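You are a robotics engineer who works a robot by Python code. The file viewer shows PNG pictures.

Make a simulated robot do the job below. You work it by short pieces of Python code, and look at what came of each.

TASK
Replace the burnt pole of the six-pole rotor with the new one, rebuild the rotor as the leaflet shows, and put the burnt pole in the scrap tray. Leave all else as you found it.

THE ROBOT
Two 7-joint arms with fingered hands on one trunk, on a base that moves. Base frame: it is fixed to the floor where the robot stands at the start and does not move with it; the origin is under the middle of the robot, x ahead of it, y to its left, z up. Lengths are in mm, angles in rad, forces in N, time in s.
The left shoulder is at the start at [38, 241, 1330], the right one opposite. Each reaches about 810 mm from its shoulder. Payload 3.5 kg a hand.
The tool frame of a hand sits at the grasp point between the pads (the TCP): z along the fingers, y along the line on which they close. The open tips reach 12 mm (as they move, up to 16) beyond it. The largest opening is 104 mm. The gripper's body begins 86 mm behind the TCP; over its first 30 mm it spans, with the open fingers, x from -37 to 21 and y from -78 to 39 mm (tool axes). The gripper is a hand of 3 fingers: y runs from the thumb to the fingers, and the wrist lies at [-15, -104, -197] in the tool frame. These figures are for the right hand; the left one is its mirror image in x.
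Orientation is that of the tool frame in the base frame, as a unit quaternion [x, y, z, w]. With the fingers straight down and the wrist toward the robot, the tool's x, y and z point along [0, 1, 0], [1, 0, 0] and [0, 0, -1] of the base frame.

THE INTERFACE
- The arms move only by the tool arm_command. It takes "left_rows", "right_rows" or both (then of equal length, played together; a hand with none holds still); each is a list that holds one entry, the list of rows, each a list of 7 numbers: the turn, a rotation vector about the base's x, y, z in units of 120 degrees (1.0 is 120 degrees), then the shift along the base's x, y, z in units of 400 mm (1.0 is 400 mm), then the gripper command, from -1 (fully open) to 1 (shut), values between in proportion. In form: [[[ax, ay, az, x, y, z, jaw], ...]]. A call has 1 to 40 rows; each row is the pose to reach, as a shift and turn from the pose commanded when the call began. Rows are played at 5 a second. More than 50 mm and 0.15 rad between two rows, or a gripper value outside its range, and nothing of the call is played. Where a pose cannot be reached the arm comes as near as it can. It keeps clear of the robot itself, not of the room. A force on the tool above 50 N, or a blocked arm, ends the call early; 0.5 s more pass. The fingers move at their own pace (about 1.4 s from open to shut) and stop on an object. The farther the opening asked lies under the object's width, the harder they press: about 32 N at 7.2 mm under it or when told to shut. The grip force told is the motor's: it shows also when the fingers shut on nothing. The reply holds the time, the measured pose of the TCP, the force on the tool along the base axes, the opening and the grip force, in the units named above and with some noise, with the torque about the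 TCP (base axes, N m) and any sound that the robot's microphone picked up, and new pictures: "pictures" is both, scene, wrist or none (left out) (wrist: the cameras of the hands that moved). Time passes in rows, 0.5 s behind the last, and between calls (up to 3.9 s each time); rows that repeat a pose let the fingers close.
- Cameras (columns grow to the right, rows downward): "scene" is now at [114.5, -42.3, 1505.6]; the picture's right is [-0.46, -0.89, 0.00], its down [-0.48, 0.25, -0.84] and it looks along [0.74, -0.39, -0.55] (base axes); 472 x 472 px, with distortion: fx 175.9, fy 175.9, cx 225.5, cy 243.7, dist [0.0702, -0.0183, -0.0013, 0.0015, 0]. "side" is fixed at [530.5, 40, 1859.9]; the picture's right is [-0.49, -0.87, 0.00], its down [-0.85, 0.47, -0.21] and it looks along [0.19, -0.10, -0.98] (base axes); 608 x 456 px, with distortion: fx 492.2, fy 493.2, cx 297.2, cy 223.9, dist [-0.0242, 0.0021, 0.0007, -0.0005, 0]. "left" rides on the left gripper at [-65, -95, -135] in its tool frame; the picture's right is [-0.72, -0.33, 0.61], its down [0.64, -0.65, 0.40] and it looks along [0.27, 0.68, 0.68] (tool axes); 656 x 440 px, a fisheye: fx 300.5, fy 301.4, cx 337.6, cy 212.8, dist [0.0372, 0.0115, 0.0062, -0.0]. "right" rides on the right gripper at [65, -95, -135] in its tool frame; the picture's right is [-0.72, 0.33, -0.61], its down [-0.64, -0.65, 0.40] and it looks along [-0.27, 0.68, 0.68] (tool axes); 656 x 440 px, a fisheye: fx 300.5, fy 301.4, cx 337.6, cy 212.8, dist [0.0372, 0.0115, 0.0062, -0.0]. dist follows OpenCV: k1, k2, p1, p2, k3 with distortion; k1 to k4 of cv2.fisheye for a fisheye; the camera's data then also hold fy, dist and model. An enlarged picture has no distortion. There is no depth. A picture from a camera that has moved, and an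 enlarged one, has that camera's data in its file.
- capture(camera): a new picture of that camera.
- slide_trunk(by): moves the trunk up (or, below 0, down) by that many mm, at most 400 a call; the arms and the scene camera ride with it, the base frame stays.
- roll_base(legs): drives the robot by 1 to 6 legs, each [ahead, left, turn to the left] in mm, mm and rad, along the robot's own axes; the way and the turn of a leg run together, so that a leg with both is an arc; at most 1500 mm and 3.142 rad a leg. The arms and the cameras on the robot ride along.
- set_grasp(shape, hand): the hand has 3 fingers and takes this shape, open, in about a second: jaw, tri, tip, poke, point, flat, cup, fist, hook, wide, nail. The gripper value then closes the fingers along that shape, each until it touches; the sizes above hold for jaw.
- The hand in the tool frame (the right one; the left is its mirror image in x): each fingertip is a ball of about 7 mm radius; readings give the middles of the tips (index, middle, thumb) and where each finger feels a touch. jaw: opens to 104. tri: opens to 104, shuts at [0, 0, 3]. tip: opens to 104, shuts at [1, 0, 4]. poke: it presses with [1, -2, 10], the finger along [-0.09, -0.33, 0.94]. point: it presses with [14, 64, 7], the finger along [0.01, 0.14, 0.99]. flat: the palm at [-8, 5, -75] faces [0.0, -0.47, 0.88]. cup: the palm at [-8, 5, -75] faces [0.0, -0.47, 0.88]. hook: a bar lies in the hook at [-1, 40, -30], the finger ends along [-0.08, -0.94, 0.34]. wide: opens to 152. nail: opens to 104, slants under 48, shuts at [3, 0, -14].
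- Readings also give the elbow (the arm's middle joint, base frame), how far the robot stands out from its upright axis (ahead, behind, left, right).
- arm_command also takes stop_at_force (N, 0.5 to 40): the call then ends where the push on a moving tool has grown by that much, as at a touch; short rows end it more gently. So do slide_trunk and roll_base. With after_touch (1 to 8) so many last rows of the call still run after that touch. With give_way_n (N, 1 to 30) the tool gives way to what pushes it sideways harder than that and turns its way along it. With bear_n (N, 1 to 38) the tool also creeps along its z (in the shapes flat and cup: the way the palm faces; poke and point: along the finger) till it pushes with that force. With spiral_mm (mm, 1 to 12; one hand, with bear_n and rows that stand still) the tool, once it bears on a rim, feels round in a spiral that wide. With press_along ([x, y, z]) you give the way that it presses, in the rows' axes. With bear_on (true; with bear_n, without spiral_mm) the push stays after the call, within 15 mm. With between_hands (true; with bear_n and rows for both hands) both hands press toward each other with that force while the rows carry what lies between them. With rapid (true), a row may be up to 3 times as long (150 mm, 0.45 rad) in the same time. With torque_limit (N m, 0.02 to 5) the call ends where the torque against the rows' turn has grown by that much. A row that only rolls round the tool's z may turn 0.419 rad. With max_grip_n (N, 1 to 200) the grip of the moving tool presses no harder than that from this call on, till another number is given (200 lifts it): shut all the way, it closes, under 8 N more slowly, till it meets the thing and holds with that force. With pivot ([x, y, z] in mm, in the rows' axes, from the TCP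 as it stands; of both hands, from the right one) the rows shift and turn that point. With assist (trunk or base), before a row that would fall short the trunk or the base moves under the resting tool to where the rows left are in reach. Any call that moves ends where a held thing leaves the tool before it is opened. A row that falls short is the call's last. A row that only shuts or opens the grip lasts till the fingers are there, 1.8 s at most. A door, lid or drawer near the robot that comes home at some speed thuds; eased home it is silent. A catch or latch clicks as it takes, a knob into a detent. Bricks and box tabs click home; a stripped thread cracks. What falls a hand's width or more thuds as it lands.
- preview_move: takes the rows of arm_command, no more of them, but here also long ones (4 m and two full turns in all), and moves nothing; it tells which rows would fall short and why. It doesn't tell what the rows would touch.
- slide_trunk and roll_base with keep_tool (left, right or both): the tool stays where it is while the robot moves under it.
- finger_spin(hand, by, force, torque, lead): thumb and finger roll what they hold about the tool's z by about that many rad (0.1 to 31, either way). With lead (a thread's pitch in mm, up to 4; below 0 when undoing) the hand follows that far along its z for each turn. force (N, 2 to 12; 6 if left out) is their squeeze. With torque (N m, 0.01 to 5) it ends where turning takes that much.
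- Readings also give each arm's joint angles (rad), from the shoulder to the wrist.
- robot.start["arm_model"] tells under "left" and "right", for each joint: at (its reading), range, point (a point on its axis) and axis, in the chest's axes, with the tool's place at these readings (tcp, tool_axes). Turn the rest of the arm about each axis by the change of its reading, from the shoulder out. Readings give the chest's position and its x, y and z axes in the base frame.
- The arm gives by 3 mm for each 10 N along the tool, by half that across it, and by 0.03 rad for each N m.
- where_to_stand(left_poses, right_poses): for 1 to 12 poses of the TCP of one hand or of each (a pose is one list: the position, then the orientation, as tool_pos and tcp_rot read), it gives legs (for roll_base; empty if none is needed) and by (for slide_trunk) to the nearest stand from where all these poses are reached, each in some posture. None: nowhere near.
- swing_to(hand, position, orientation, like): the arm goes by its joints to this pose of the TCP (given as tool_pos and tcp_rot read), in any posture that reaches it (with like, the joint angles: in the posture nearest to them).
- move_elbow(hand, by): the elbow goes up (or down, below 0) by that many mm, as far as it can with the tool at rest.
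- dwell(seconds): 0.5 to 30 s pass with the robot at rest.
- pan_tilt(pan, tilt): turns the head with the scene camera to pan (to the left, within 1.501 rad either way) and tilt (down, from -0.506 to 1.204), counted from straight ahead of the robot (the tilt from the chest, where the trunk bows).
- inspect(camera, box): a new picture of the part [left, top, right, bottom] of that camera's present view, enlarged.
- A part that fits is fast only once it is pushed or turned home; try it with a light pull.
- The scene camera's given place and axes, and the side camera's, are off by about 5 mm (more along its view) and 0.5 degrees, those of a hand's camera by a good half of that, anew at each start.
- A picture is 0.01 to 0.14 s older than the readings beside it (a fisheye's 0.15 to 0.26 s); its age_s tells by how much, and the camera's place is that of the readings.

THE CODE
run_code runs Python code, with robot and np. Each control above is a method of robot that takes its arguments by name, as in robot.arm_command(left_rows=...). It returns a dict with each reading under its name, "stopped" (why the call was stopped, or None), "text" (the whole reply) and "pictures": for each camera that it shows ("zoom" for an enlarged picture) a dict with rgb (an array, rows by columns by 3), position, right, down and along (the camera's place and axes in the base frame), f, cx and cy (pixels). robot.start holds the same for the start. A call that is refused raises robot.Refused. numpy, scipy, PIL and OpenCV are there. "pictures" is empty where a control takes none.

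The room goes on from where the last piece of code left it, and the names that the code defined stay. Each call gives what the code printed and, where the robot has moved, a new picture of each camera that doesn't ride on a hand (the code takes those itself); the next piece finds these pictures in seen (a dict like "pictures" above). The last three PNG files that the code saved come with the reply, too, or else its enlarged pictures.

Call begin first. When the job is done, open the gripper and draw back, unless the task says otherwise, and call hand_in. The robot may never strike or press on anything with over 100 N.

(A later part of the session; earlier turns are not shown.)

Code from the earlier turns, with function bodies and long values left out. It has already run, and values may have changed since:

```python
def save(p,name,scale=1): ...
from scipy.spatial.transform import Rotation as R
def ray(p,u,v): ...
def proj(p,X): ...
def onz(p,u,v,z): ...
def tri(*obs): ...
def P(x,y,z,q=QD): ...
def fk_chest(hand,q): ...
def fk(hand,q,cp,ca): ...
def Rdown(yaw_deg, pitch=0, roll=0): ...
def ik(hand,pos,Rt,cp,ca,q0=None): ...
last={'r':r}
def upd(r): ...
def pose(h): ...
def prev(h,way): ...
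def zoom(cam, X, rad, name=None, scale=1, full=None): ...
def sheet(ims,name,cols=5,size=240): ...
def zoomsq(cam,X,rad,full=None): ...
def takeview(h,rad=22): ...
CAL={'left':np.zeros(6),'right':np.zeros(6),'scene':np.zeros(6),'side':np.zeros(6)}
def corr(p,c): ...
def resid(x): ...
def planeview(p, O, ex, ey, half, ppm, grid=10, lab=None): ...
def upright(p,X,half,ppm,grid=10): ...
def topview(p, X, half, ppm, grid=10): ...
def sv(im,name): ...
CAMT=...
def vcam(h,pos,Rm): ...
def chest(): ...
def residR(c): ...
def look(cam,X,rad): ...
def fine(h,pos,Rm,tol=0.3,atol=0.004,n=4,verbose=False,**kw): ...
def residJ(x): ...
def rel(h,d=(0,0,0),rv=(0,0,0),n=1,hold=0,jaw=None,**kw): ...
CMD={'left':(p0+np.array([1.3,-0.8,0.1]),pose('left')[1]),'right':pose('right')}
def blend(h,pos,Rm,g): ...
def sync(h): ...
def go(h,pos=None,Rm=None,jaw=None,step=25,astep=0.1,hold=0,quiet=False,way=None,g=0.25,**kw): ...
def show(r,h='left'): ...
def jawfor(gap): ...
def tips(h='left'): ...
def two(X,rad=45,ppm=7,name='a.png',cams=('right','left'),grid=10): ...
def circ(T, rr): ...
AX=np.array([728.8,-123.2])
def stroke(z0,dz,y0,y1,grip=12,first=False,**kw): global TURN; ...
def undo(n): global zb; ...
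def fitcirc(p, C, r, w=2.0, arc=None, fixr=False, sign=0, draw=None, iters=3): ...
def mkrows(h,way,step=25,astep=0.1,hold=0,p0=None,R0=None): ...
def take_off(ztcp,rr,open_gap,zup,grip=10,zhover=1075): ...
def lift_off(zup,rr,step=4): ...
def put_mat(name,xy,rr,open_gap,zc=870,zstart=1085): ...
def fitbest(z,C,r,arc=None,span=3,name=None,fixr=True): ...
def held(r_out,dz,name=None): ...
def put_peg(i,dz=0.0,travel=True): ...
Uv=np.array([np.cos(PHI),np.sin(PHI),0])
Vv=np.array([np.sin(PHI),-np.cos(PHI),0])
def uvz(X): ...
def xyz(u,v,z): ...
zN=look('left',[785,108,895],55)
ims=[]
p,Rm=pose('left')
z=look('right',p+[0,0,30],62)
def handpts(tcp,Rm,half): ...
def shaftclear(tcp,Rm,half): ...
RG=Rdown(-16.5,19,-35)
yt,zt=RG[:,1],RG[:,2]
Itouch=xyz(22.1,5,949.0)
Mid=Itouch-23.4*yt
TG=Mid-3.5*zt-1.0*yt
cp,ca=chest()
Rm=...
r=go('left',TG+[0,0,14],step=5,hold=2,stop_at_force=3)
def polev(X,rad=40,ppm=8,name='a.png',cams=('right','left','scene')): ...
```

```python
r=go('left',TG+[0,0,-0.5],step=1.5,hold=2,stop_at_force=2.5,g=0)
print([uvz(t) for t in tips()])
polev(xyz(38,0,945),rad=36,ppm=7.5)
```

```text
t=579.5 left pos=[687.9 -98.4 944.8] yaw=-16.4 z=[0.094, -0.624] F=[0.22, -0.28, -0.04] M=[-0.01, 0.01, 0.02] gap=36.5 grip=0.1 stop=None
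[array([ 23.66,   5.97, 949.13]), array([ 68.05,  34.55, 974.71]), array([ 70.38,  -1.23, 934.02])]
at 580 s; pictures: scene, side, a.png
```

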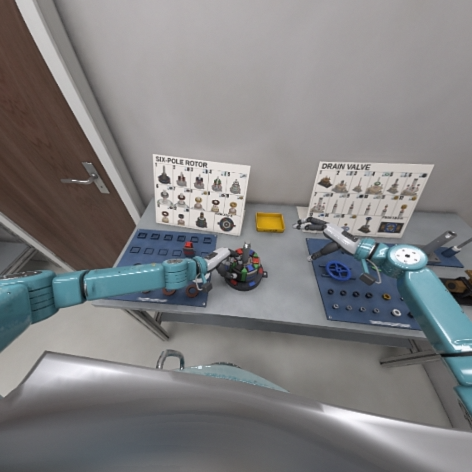

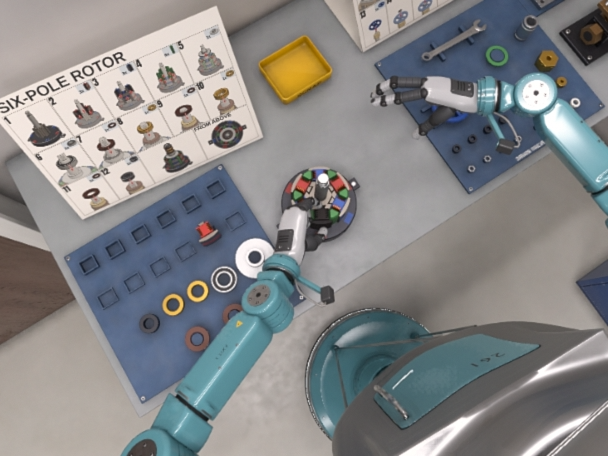

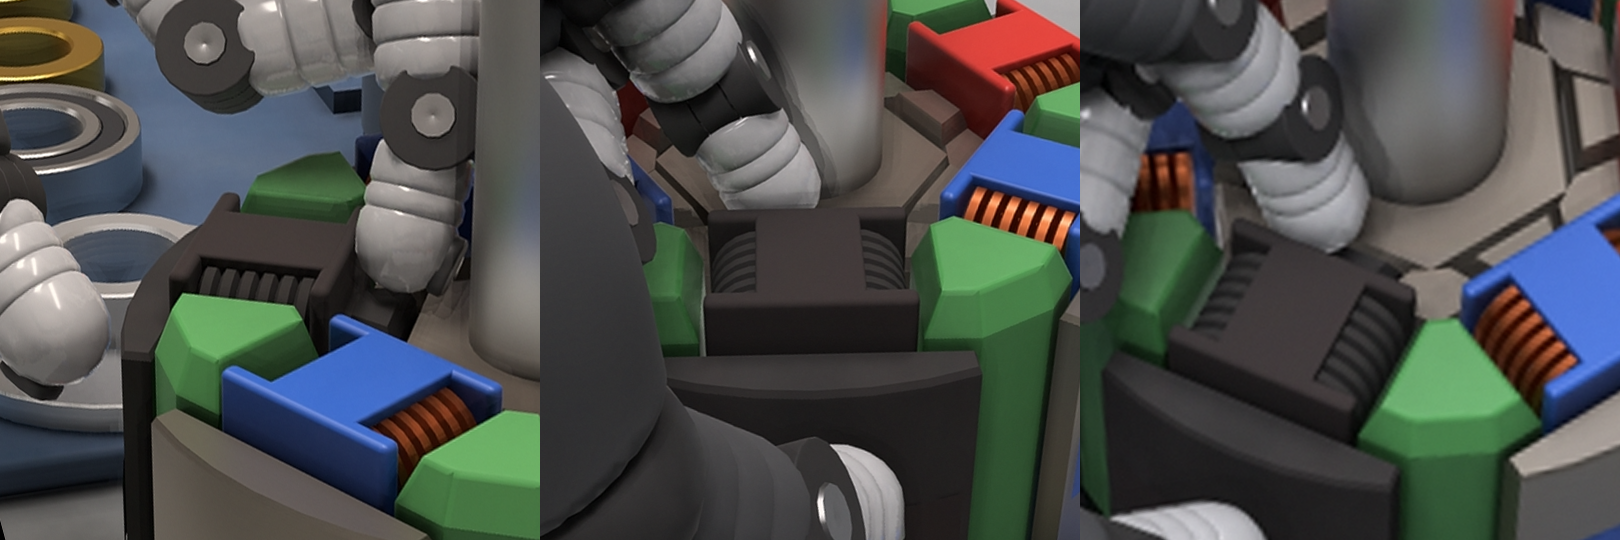

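```python
r=go('left',CMD['left'][0]+[0,0,-2.2]-0.8*Uv-0.6*Vv,step=1,hold=2,stop_at_force=2,g=0)
print([uvz(t) for t in tips()])
r=go('left',jaw=1,hold=4,g=0,max_grip_n=14)
print([uvz(t) for t in tips()])
polev(xyz(42,0,942),rad=36,ppm=7.5)
```

```text
t=580.9 left pos=[ 688.6 -100.4  943.5] yaw=-16.4 z=[0.094, -0.624] F=[-0.8, -0.3, 1.5] M=[0.0, -0.01, 0.02] gap=36.5 grip=0.0 stop=stopped in row 4 (left hand): the force on the tool changed by as much as was asked; the commanded pose now lies on the row's line, as far along as the tool got
   | left_touch: [[3.4, 24.0, 9.4], -, -]
   | stopped in row 4 (left hand): the force on the tool changed by as much as was asked; the commanded pose now lies on the row's line, as far along as the tool got
[array([ 22.14,   4.49, 947.83]), array([ 66.53,  33.07, 973.41]), array([ 68.86,  -2.7 , 932.72])]
t=582.8 left pos=[ 688.7 -100.4  943.4] yaw=-16.4 z=[0.094, -0.624] F=[-0.24, 0.09, 0.92] M=[0.01, 0.01, 0.0] gap=31.7 grip=6.5 stop=None
   | left_touch: [[0.0, 19.1, 4.0], -, [0.1, -15.1, 4.1]]
[array([ 22.26,   4.  , 947.99]), array([ 70.03,  38.82, 980.98]), array([ 62.9 ,  -2.85, 934.98])]
at 583 s; pictures: scene, side, a.png
```

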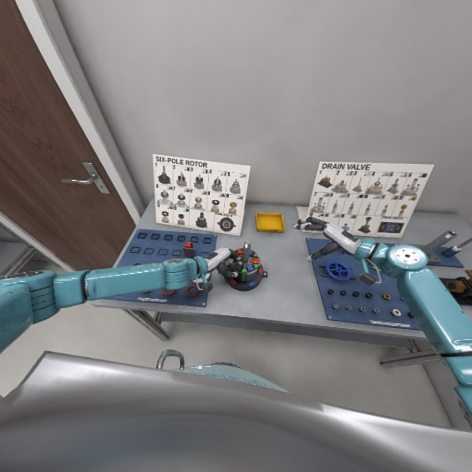

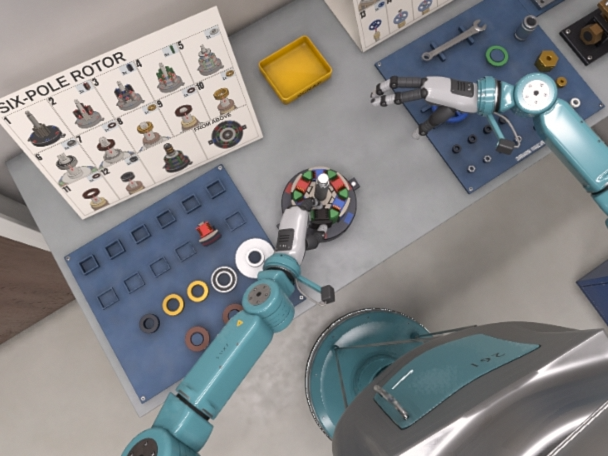

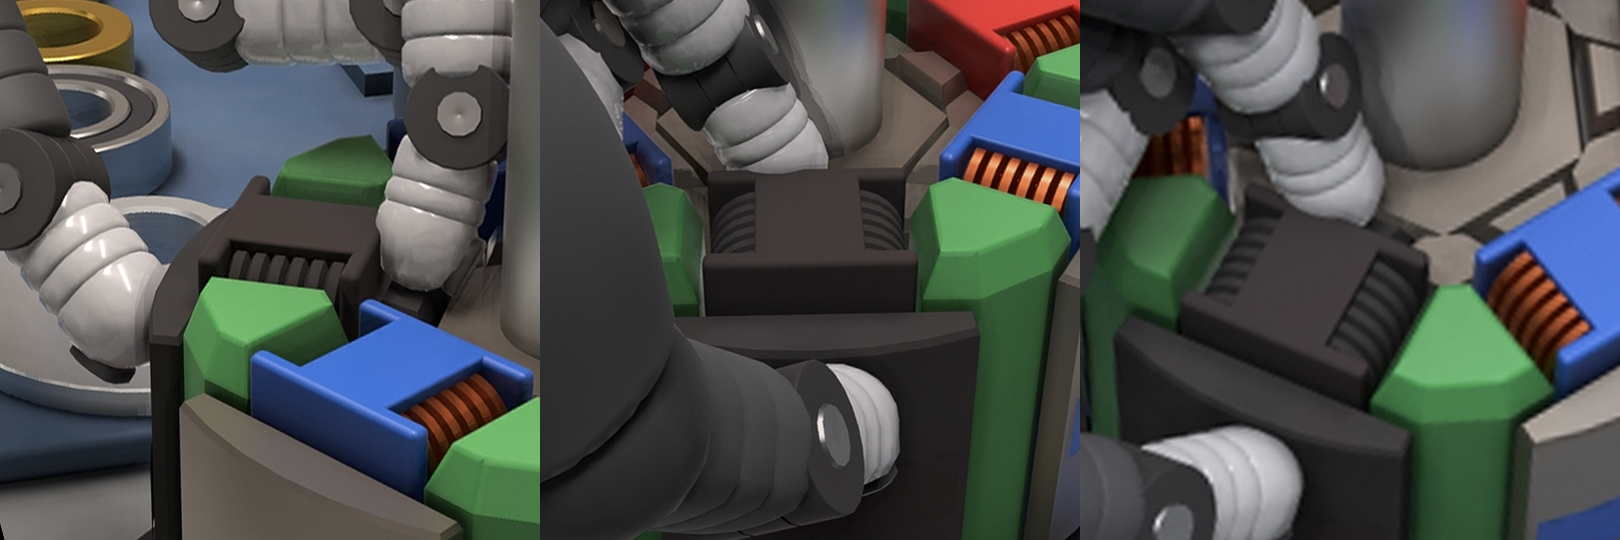

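```python
PG=CMD['left'][0].copy()
r=go('left',hold=5,g=0)
r=go('left',PG+[0,0,10],step=1.5,hold=3,stop_at_force=8,g=0)
print([uvz(t) for t in tips()])
polev(xyz(42,0,945),rad=36,ppm=7.5)
```

```text
t=584.1 left pos=[ 688.7 -100.4  943.4] yaw=-16.4 z=[0.094, -0.624] F=[-0.37, 0.11, 0.53] M=[0.01, 0.03, -0.04] gap=31.7 grip=6.4 stop=None
   | left_touch: [[0.0, 19.2, 4.2], -, [0.4, -14.7, 3.7]]
t=586.3 left pos=[ 688.9 -100.9  953.6] yaw=-16.6 z=[0.09, -0.623] F=[-0.85, -0.3, -3.79] M=[0.03, 0.06, -0.04] gap=27.4 grip=14.0 stop=None
   | left_touch: [[-0.5, 17.1, 2.9], -, [-0.8, -14.8, 3.7]]
[array([ 24.2,   3.1, 956.8]), array([ 68.94,  39.48, 994.19]), array([ 62.54,  -3.16, 945.24])]
at 586 s; pictures: scene, side, a.png
```

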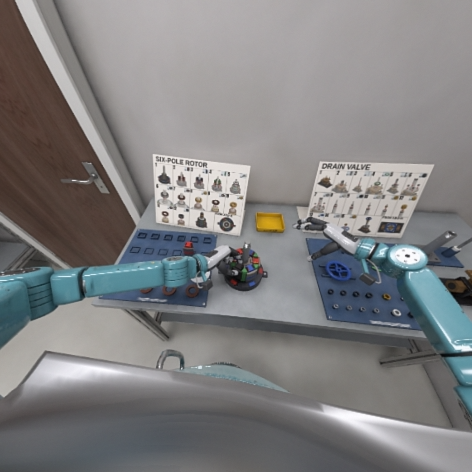

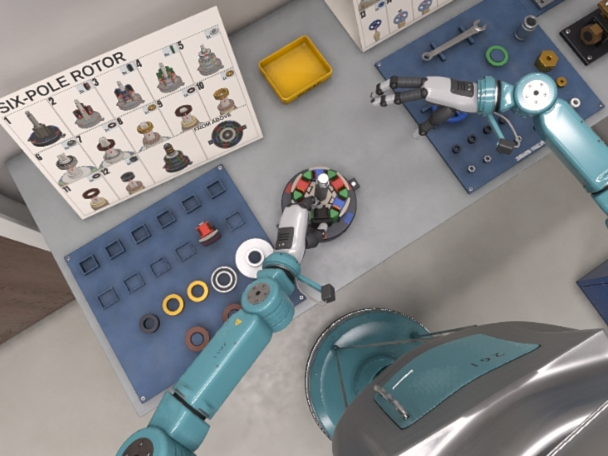

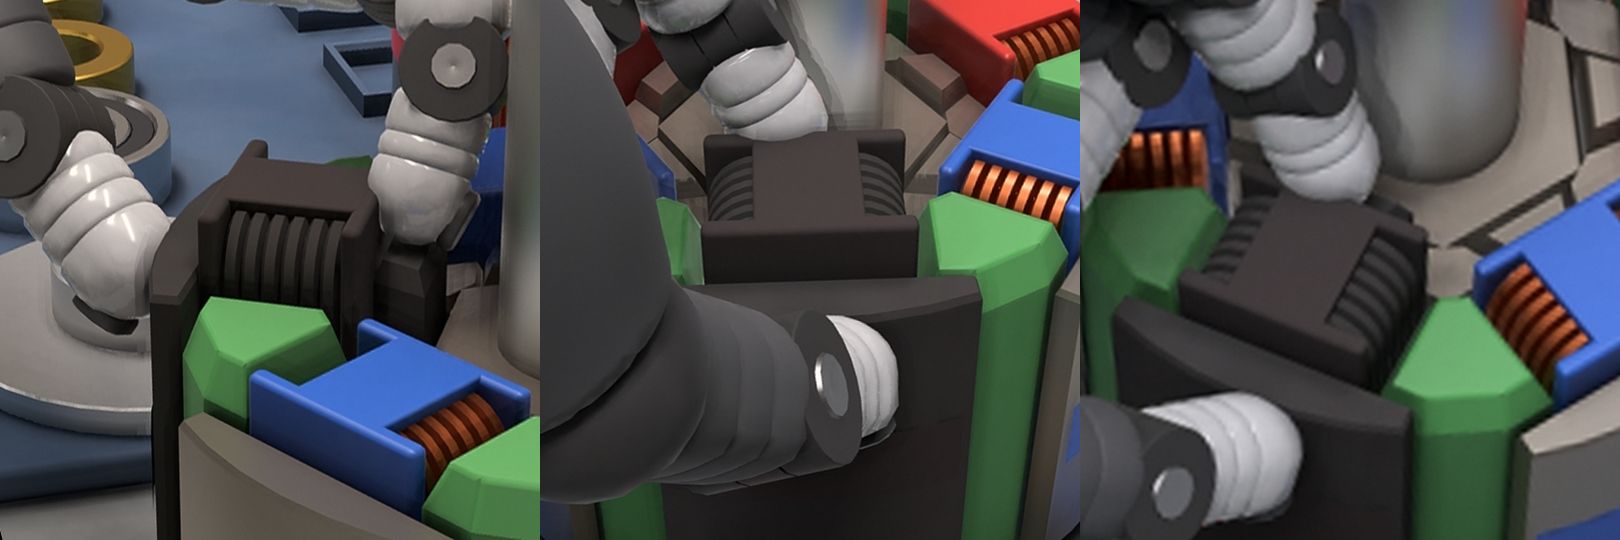

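```python
r=go('left',PG+[0,0,30],step=2.5,hold=3,stop_at_force=6,g=0,max_grip_n=16)
print([uvz(t) for t in tips()])
if not r['stopped']:
    r=go('left',PG+[0,0,48],step=2.5,hold=3,stop_at_force=6,g=0)
    print([uvz(t) for t in tips()])
polev(xyz(42,0,965),rad=50,ppm=5.5)
```

```text
t=588.7 left pos=[ 688.8 -100.4  973.6] yaw=-16.6 z=[0.09, -0.623] F=[-1.08, -0.1, -3.9] M=[0.02, 0.06, -0.01] gap=26.7 grip=16.1 stop=None
   | left_touch: [[-0.3, 16.9, 2.3], -, [0.1, -14.1, 3.9]]
[array([ 24.51,   3.51, 976.8 ]), array([  69.26,   39.89, 1014.19]), array([ 62.85,  -2.76, 965.24])]
t=591.1 left pos=[ 689.2 -100.3  989.5] yaw=-16.3 z=[0.094, -0.622] F=[-0.2, 0.01, -3.84] M=[0.04, 0.06, 0.0] gap=26.7 grip=16.3 stop=None
   | left_touch: [[0.1, 17.3, 3.4], -, [0.1, -14.6, 4.4]]
[array([ 24.21,   3.88, 992.73]), array([  69.18,   40.04, 1030.06]), array([ 62.5 ,  -2.57, 981.12])]
at 591 s; pictures: scene, side, a.png
```

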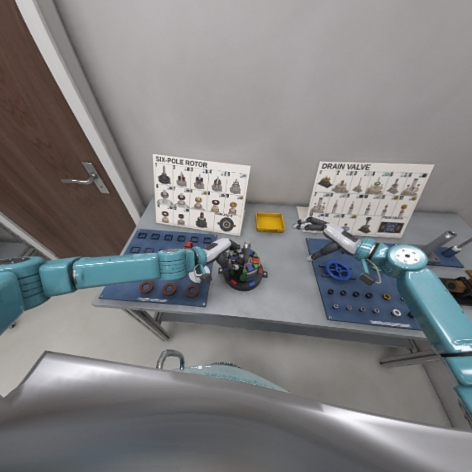

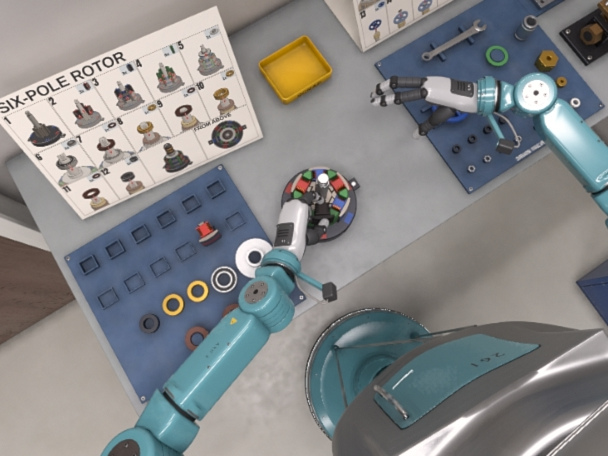

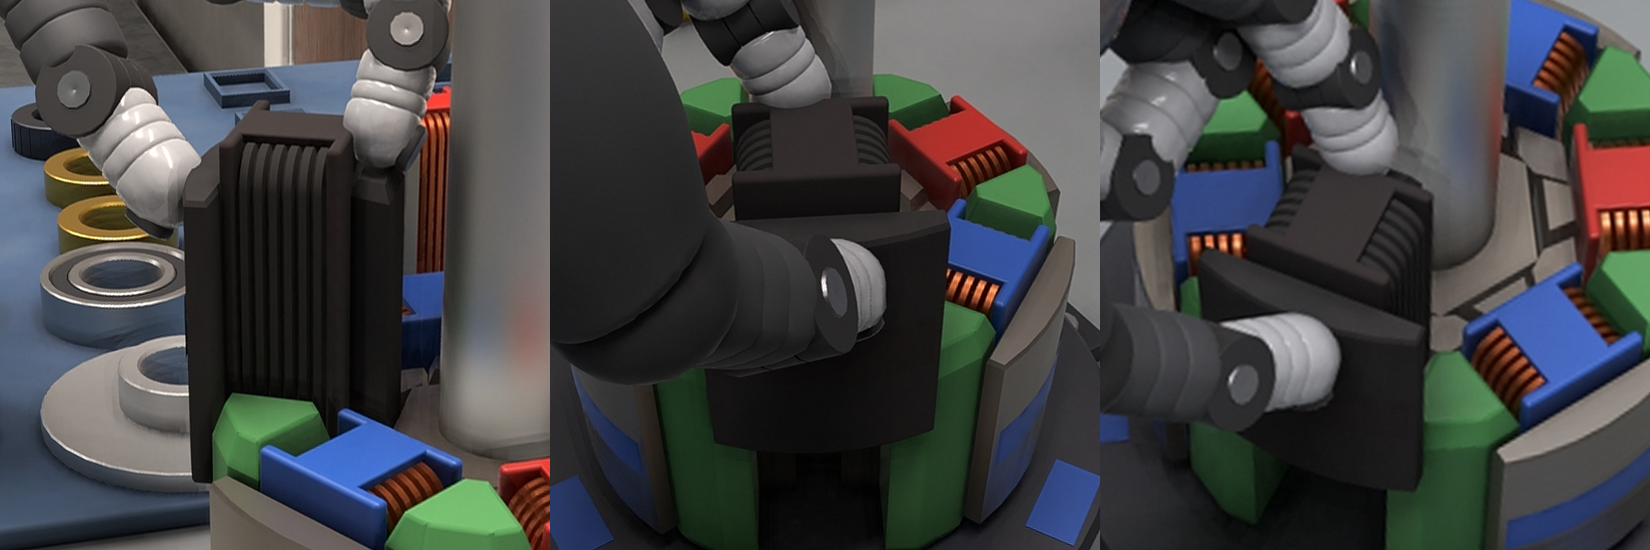

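```python
def sidev(zc,name,v=0,half=(35,45),ppm=9):
    z=look('right',xyz(42,0,zc),max(half)*1.25)
    im=planeview(z,xyz(42,v,zc),-Uv,[0,0,1],half,ppm,10,lab=(-42,zc)); return im
im1=sidev(975,'a.png')
r=go('left',hold=15,g=0)
im2=sidev(975,'a.png')
sv(np.concatenate([im1,im2],1),'a.png'); print([uvz(t) for t in tips()])
```

```text
t=594.4 left pos=[ 689.2 -100.3  989.4] yaw=-16.3 z=[0.094, -0.622] F=[-0.48, 0.18, -3.49] M=[0.01, 0.05, -0.02] gap=26.7 grip=16.1 stop=None
   | left_touch: [[-0.8, 16.9, 3.0], -, [-0.3, -15.1, 4.2]]
[array([ 24.21,   3.88, 992.63]), array([  69.18,   40.04, 1029.96]), array([ 62.5 ,  -2.57, 981.02])]
at 594 s; pictures: scene, side, a.png
```

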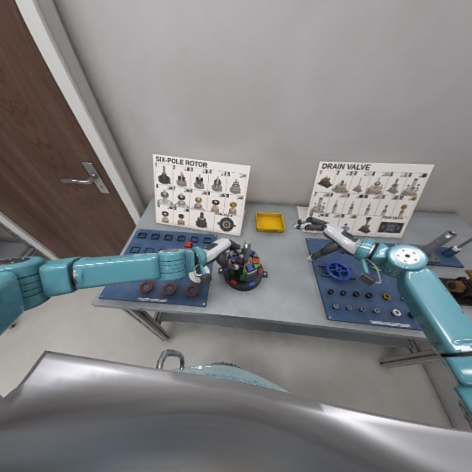

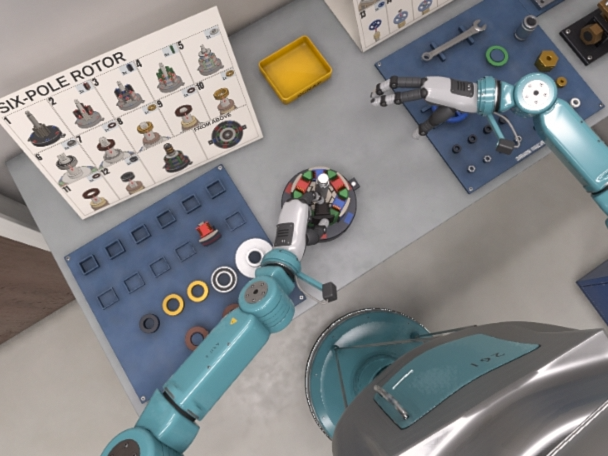

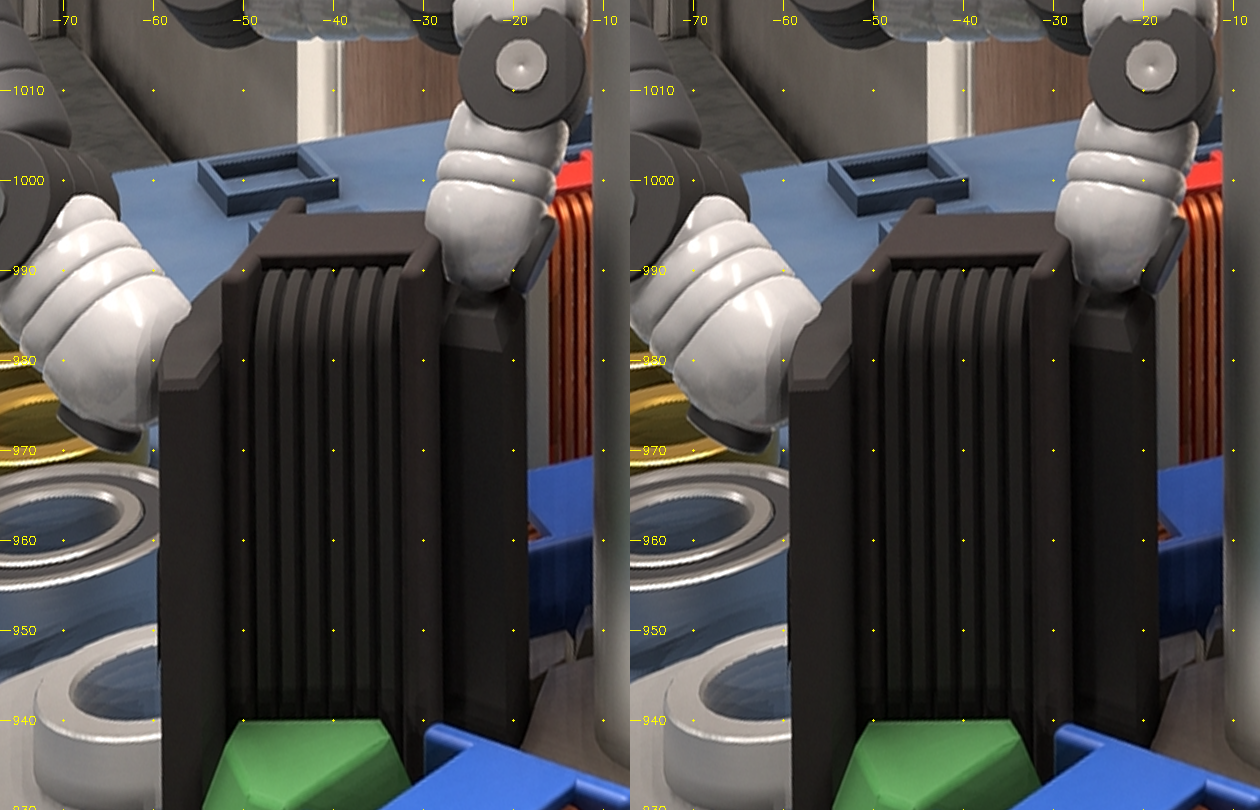

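```python
r=go('left',PG+[0,0,64],step=2,hold=2,stop_at_force=5,g=0)
im1=sidev(975,'a.png')
r=go('left',PG+[0,0,82],step=2,hold=3,stop_at_force=5,g=0)
im2=sidev(990,'a.png')
sv(np.concatenate([im1,im2],1),'b.png'); print([uvz(t) for t in tips()])
polev(xyz(42,0,975),rad=60,ppm=4.5)
```

```text
t=596.6 left pos=[ 688.4 -100.8 1005.7] yaw=-16.3 z=[0.094, -0.622] F=[-0.04, 0.09, -3.82] M=[0.02, 0.03, -0.01] gap=26.7 grip=15.8 stop=None
   | left_touch: [[0.5, 16.2, 4.1], -, [0.7, -14.5, 4.3]]
t=599.2 left pos=[ 688.1 -100.6 1025.2] yaw=-16.3 z=[0.094, -0.622] F=[0.06, 0.66, -3.58] M=[0.02, 0.04, -0.02] gap=26.7 grip=16.0 stop=None
   | left_touch: [[1.3, 17.0, 4.1], -, [0.5, -15.0, 3.9]]
[array([  25.06,    3.12, 1028.43]), array([  70.03,   39.28, 1065.76]), array([  63.35,   -3.33, 1016.82])]
at 599 s; pictures: scene, side, b.png, a.png
```

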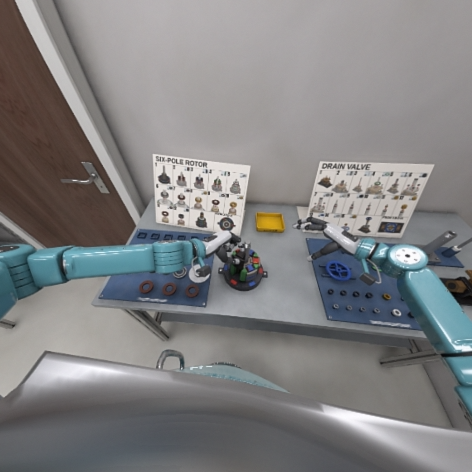

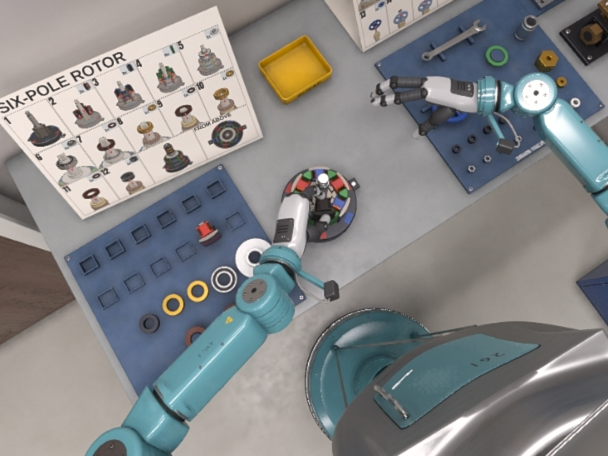

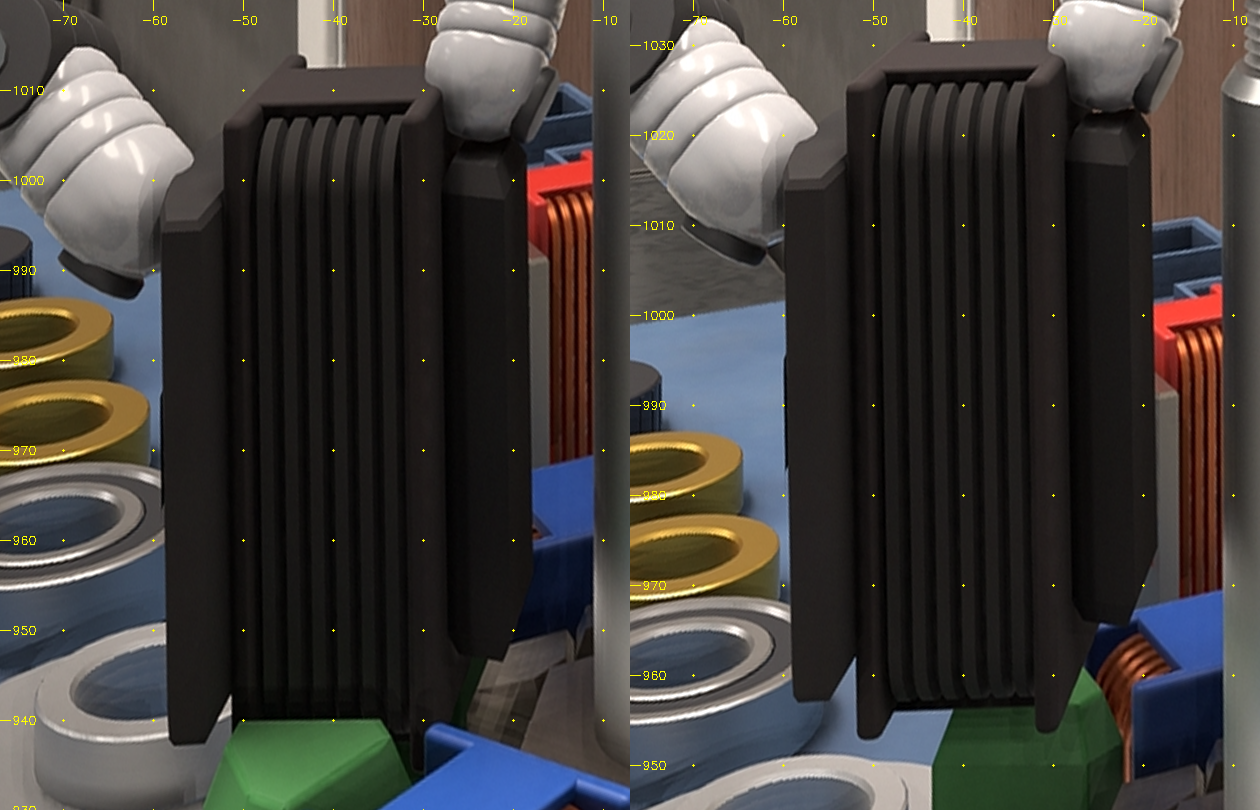

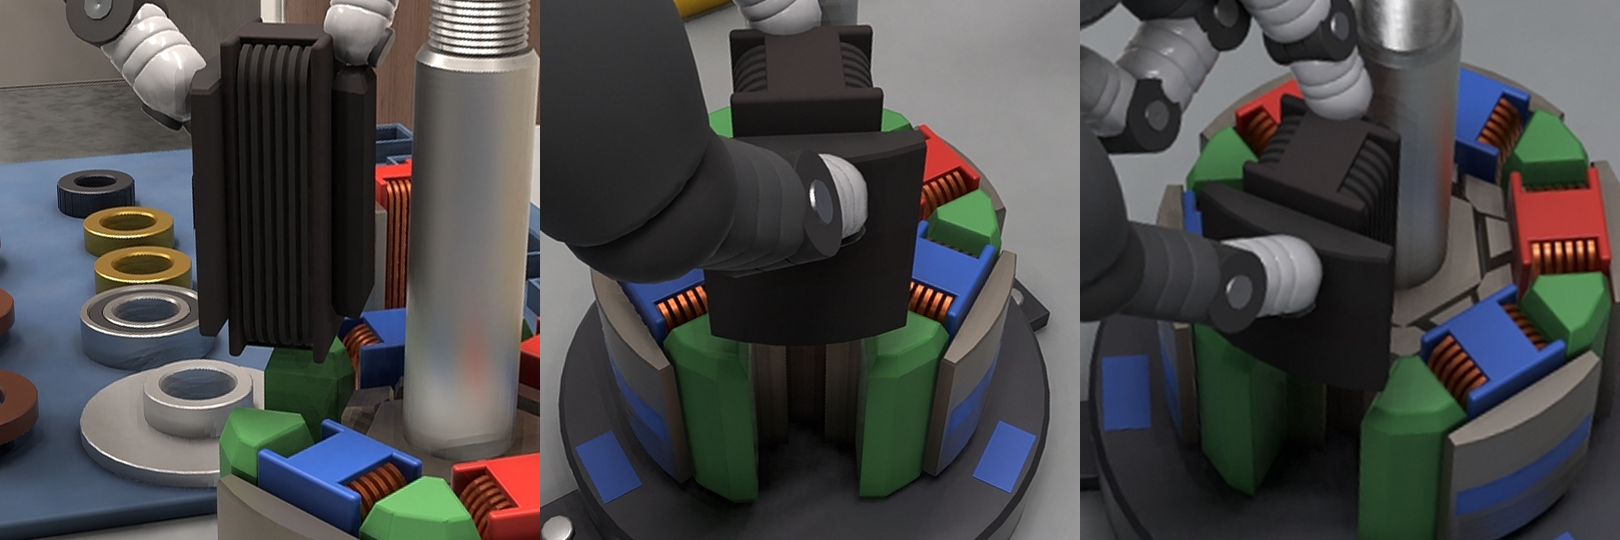

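```python
REF={'pose':pose('left'),'tips':last['r']['left_fingertips'],'right':look('right',xyz(42,0,985),56),'left':look('left',xyz(45,0,985),56)}
r=go('left',way=[(PG+[0,0,86]+12*Uv,None,None),([700,-40,1030],None,None)],step=8,hold=2)
fl=corr(robot.capture(camera='left')['pictures']['left'],CAL['left']); save(fl,'a.png',1.5)
zP=look('left',[787,60,865],60)
sv(np.concatenate([topview(zN,[785,75,863],(65,45),6)]+([topview(zP,[785,75,863],(65,45),6)] if zP is not None else []),0),'b.png')
```

```text
t=601.7 left pos=[ 701.2  -40.7 1028.8] yaw=-16.3 z=[0.094, -0.622] F=[0.35, 0.45, -3.31] M=[0.04, -0.01, -0.01] gap=26.2 grip=16.1 stop=None
   | left_touch: [[0.6, 17.2, 4.6], -, [0.2, -14.8, 3.7]]
at 602 s; pictures: scene, side, a.png, b.png
```

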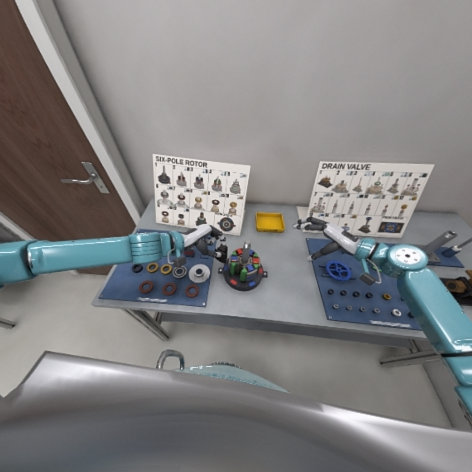

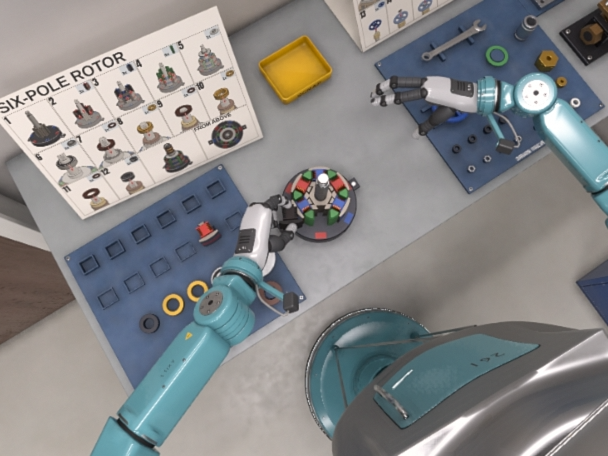

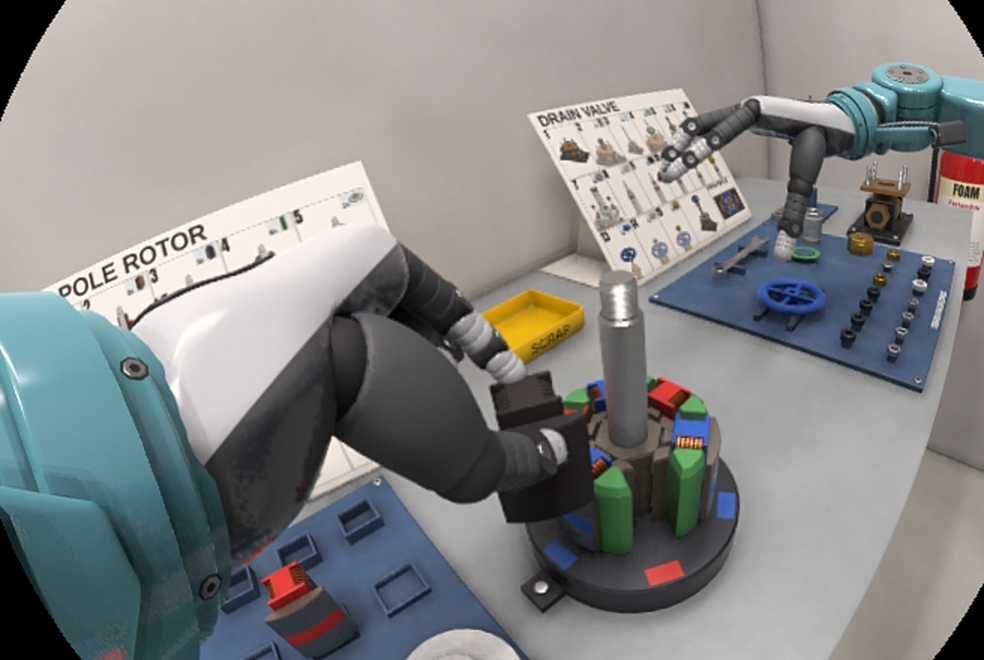

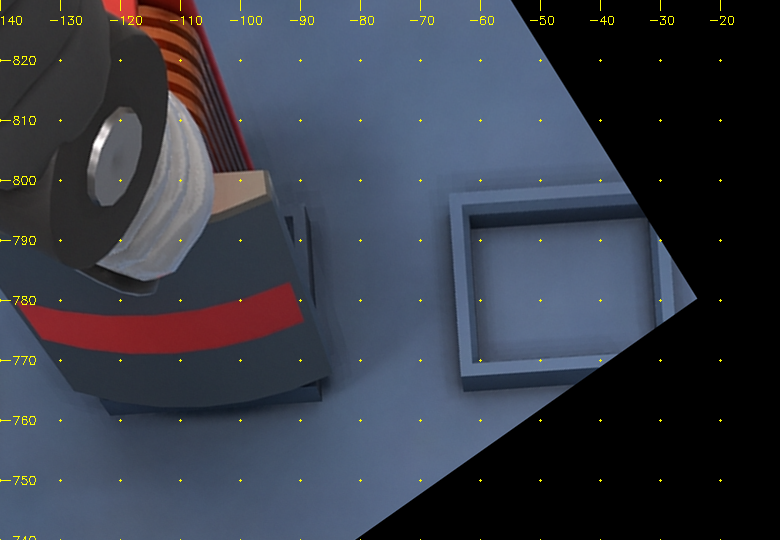

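```python
RG2=R.from_euler('z',30.2,degrees=True).as_matrix()@RG
r=go('left',way=[([740,10,1025],RG2,None),([777.2,48.4,1000],None,None),([777.2,48.4,940],None,None)],step=10,astep=0.06,hold=2)
print(r['left_joint angles'])
polev([783,46,880],rad=40,ppm=6.5,cams=('left','scene','side'))
```

```text
t=606.4 left pos=[778.1  49.3 939.6] yaw=13.7 z=[0.395, -0.498] F=[0.2, 0.27, -3.77] M=[0.01, -0.04, 0.0] gap=26.1 grip=16.5 stop=None
   | left_touch: [[1.2, 17.4, 4.1], -, [0.5, -14.1, 3.7]]
[0.567, 0.791, -1.129, 1.726, -0.33, -0.564, 1.995]
at 606 s; pictures: scene, side, a.png
```

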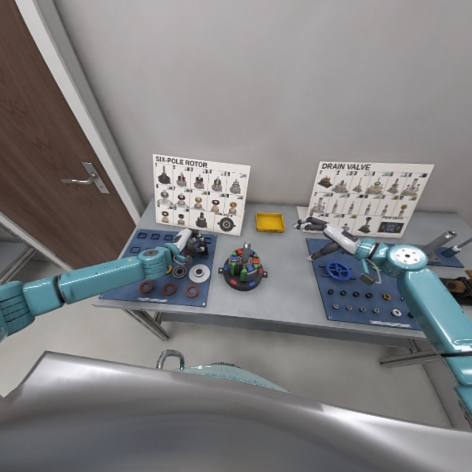

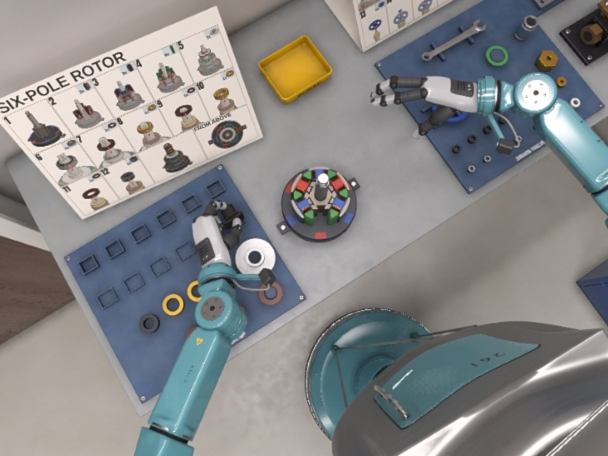

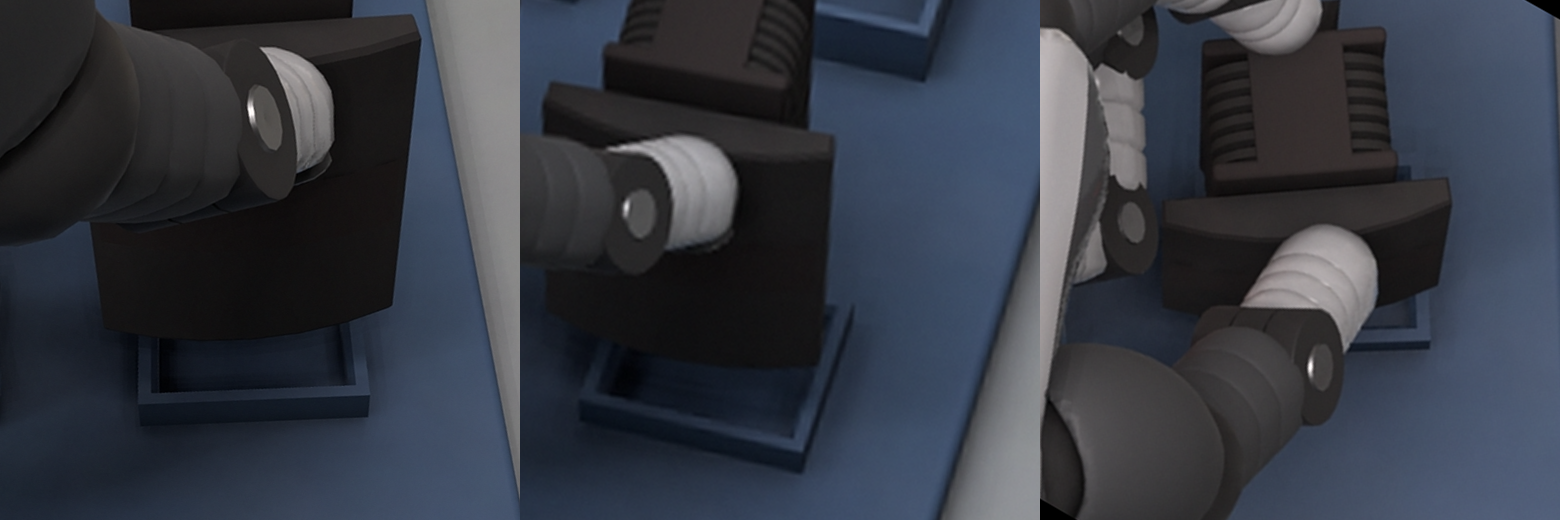

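```python
r=go('left',[777.2,47.8,918],step=1.2,stop_at_force=3.5,g=0)
r=go('left',hold=3,g=0)
polev([783,46,885],rad=45,ppm=6,cams=('left','scene','side'))
```

```text
t=610.0 left pos=[777.3  47.  925.5] yaw=13.6 z=[0.394, -0.498] F=[-0.8, 0.1, -1.6] M=[0.01, 0.05, -0.03] gap=25.9 grip=15.6 stop=stopped in row 16 (left hand): the force on the tool changed by as much as was asked; the commanded pose now lies on the row's line, as far along as the tool got
   | left_touch: [[0.7, 17.4, 3.6], -, [-1.0, -13.9, 4.7]]
   | stopped in row 16 (left hand): the force on the tool changed by as much as was asked; the commanded pose now lies on the row's line, as far along as the tool got
t=610.9 left pos=[777.4  46.9 925.6] yaw=13.6 z=[0.394, -0.498] F=[-0.21, 0.08, -2.14] M=[0.02, 0.05, -0.01] gap=25.9 grip=16.4 stop=None
   | left_touch: [[1.1, 16.2, 4.0], -, [0.0, -14.0, 3.9]]
at 611 s; pictures: scene, side, a.png
```

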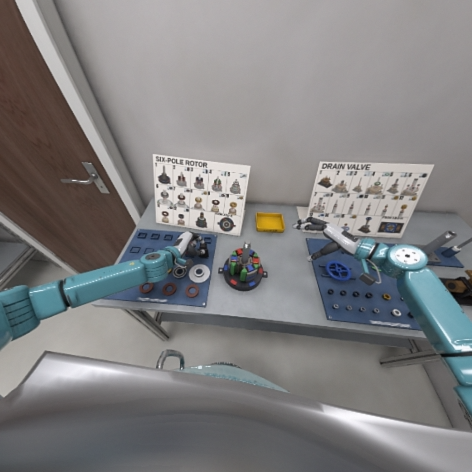

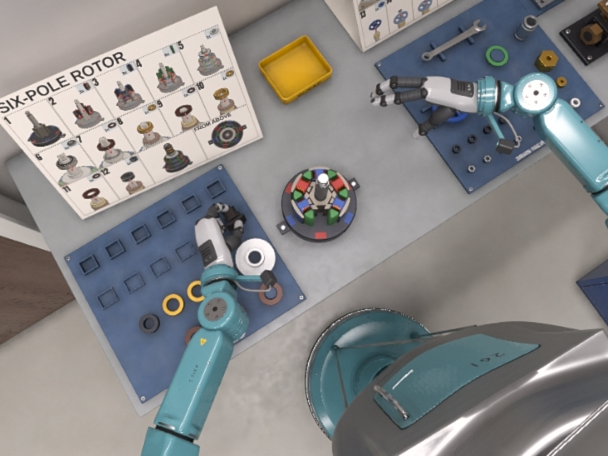

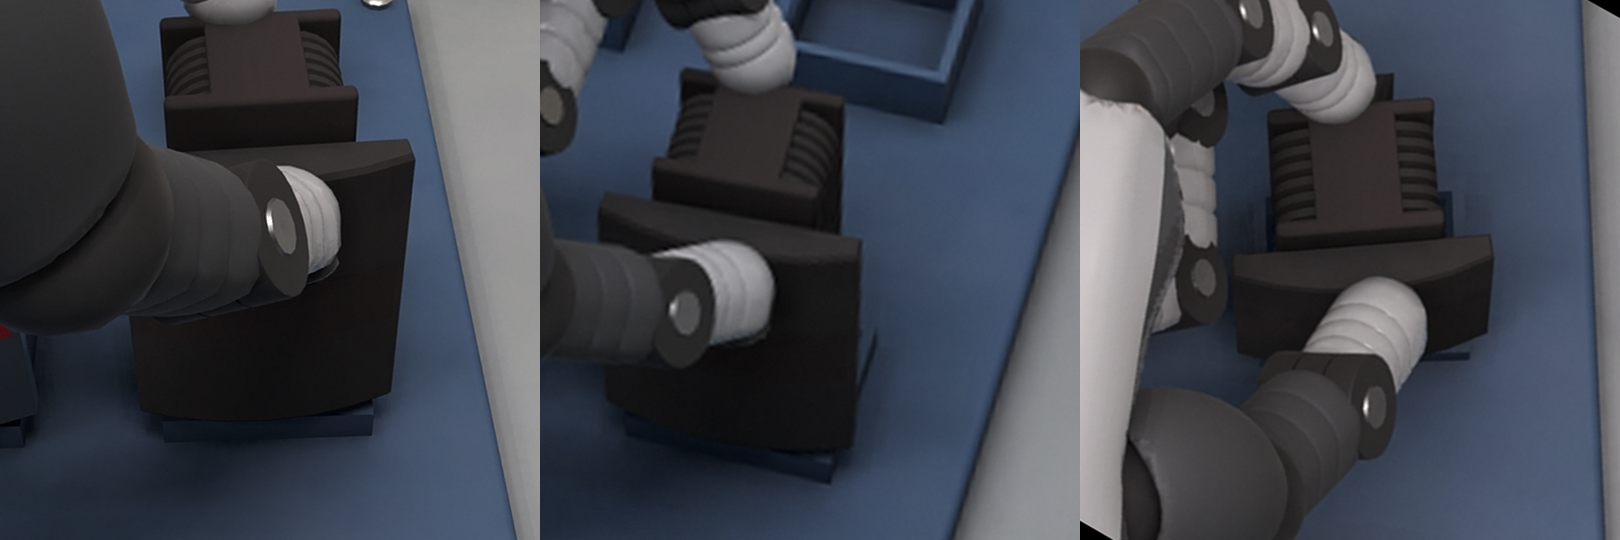

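```python
r=go('left',CMD['left'][0]+[0,0,-2],step=1,hold=3,g=0)
z=look('scene',[775,76,890],70); save(z,'a.png',2)
z=look('left',[770,72,875],50); save(z,'b.png',1.5)
```

```text
t=612.0 left pos=[777.6  46.5 925.1] yaw=13.6 z=[0.394, -0.498] F=[-0.16, 0.82, 1.21] M=[-0.01, 0.01, -0.01] gap=26.0 grip=15.8 stop=None
   | left_touch: [[0.7, 17.5, 3.9], -, [-0.3, -14.4, 3.6]]
at 612 s; pictures: scene, side, a.png, b.png
```

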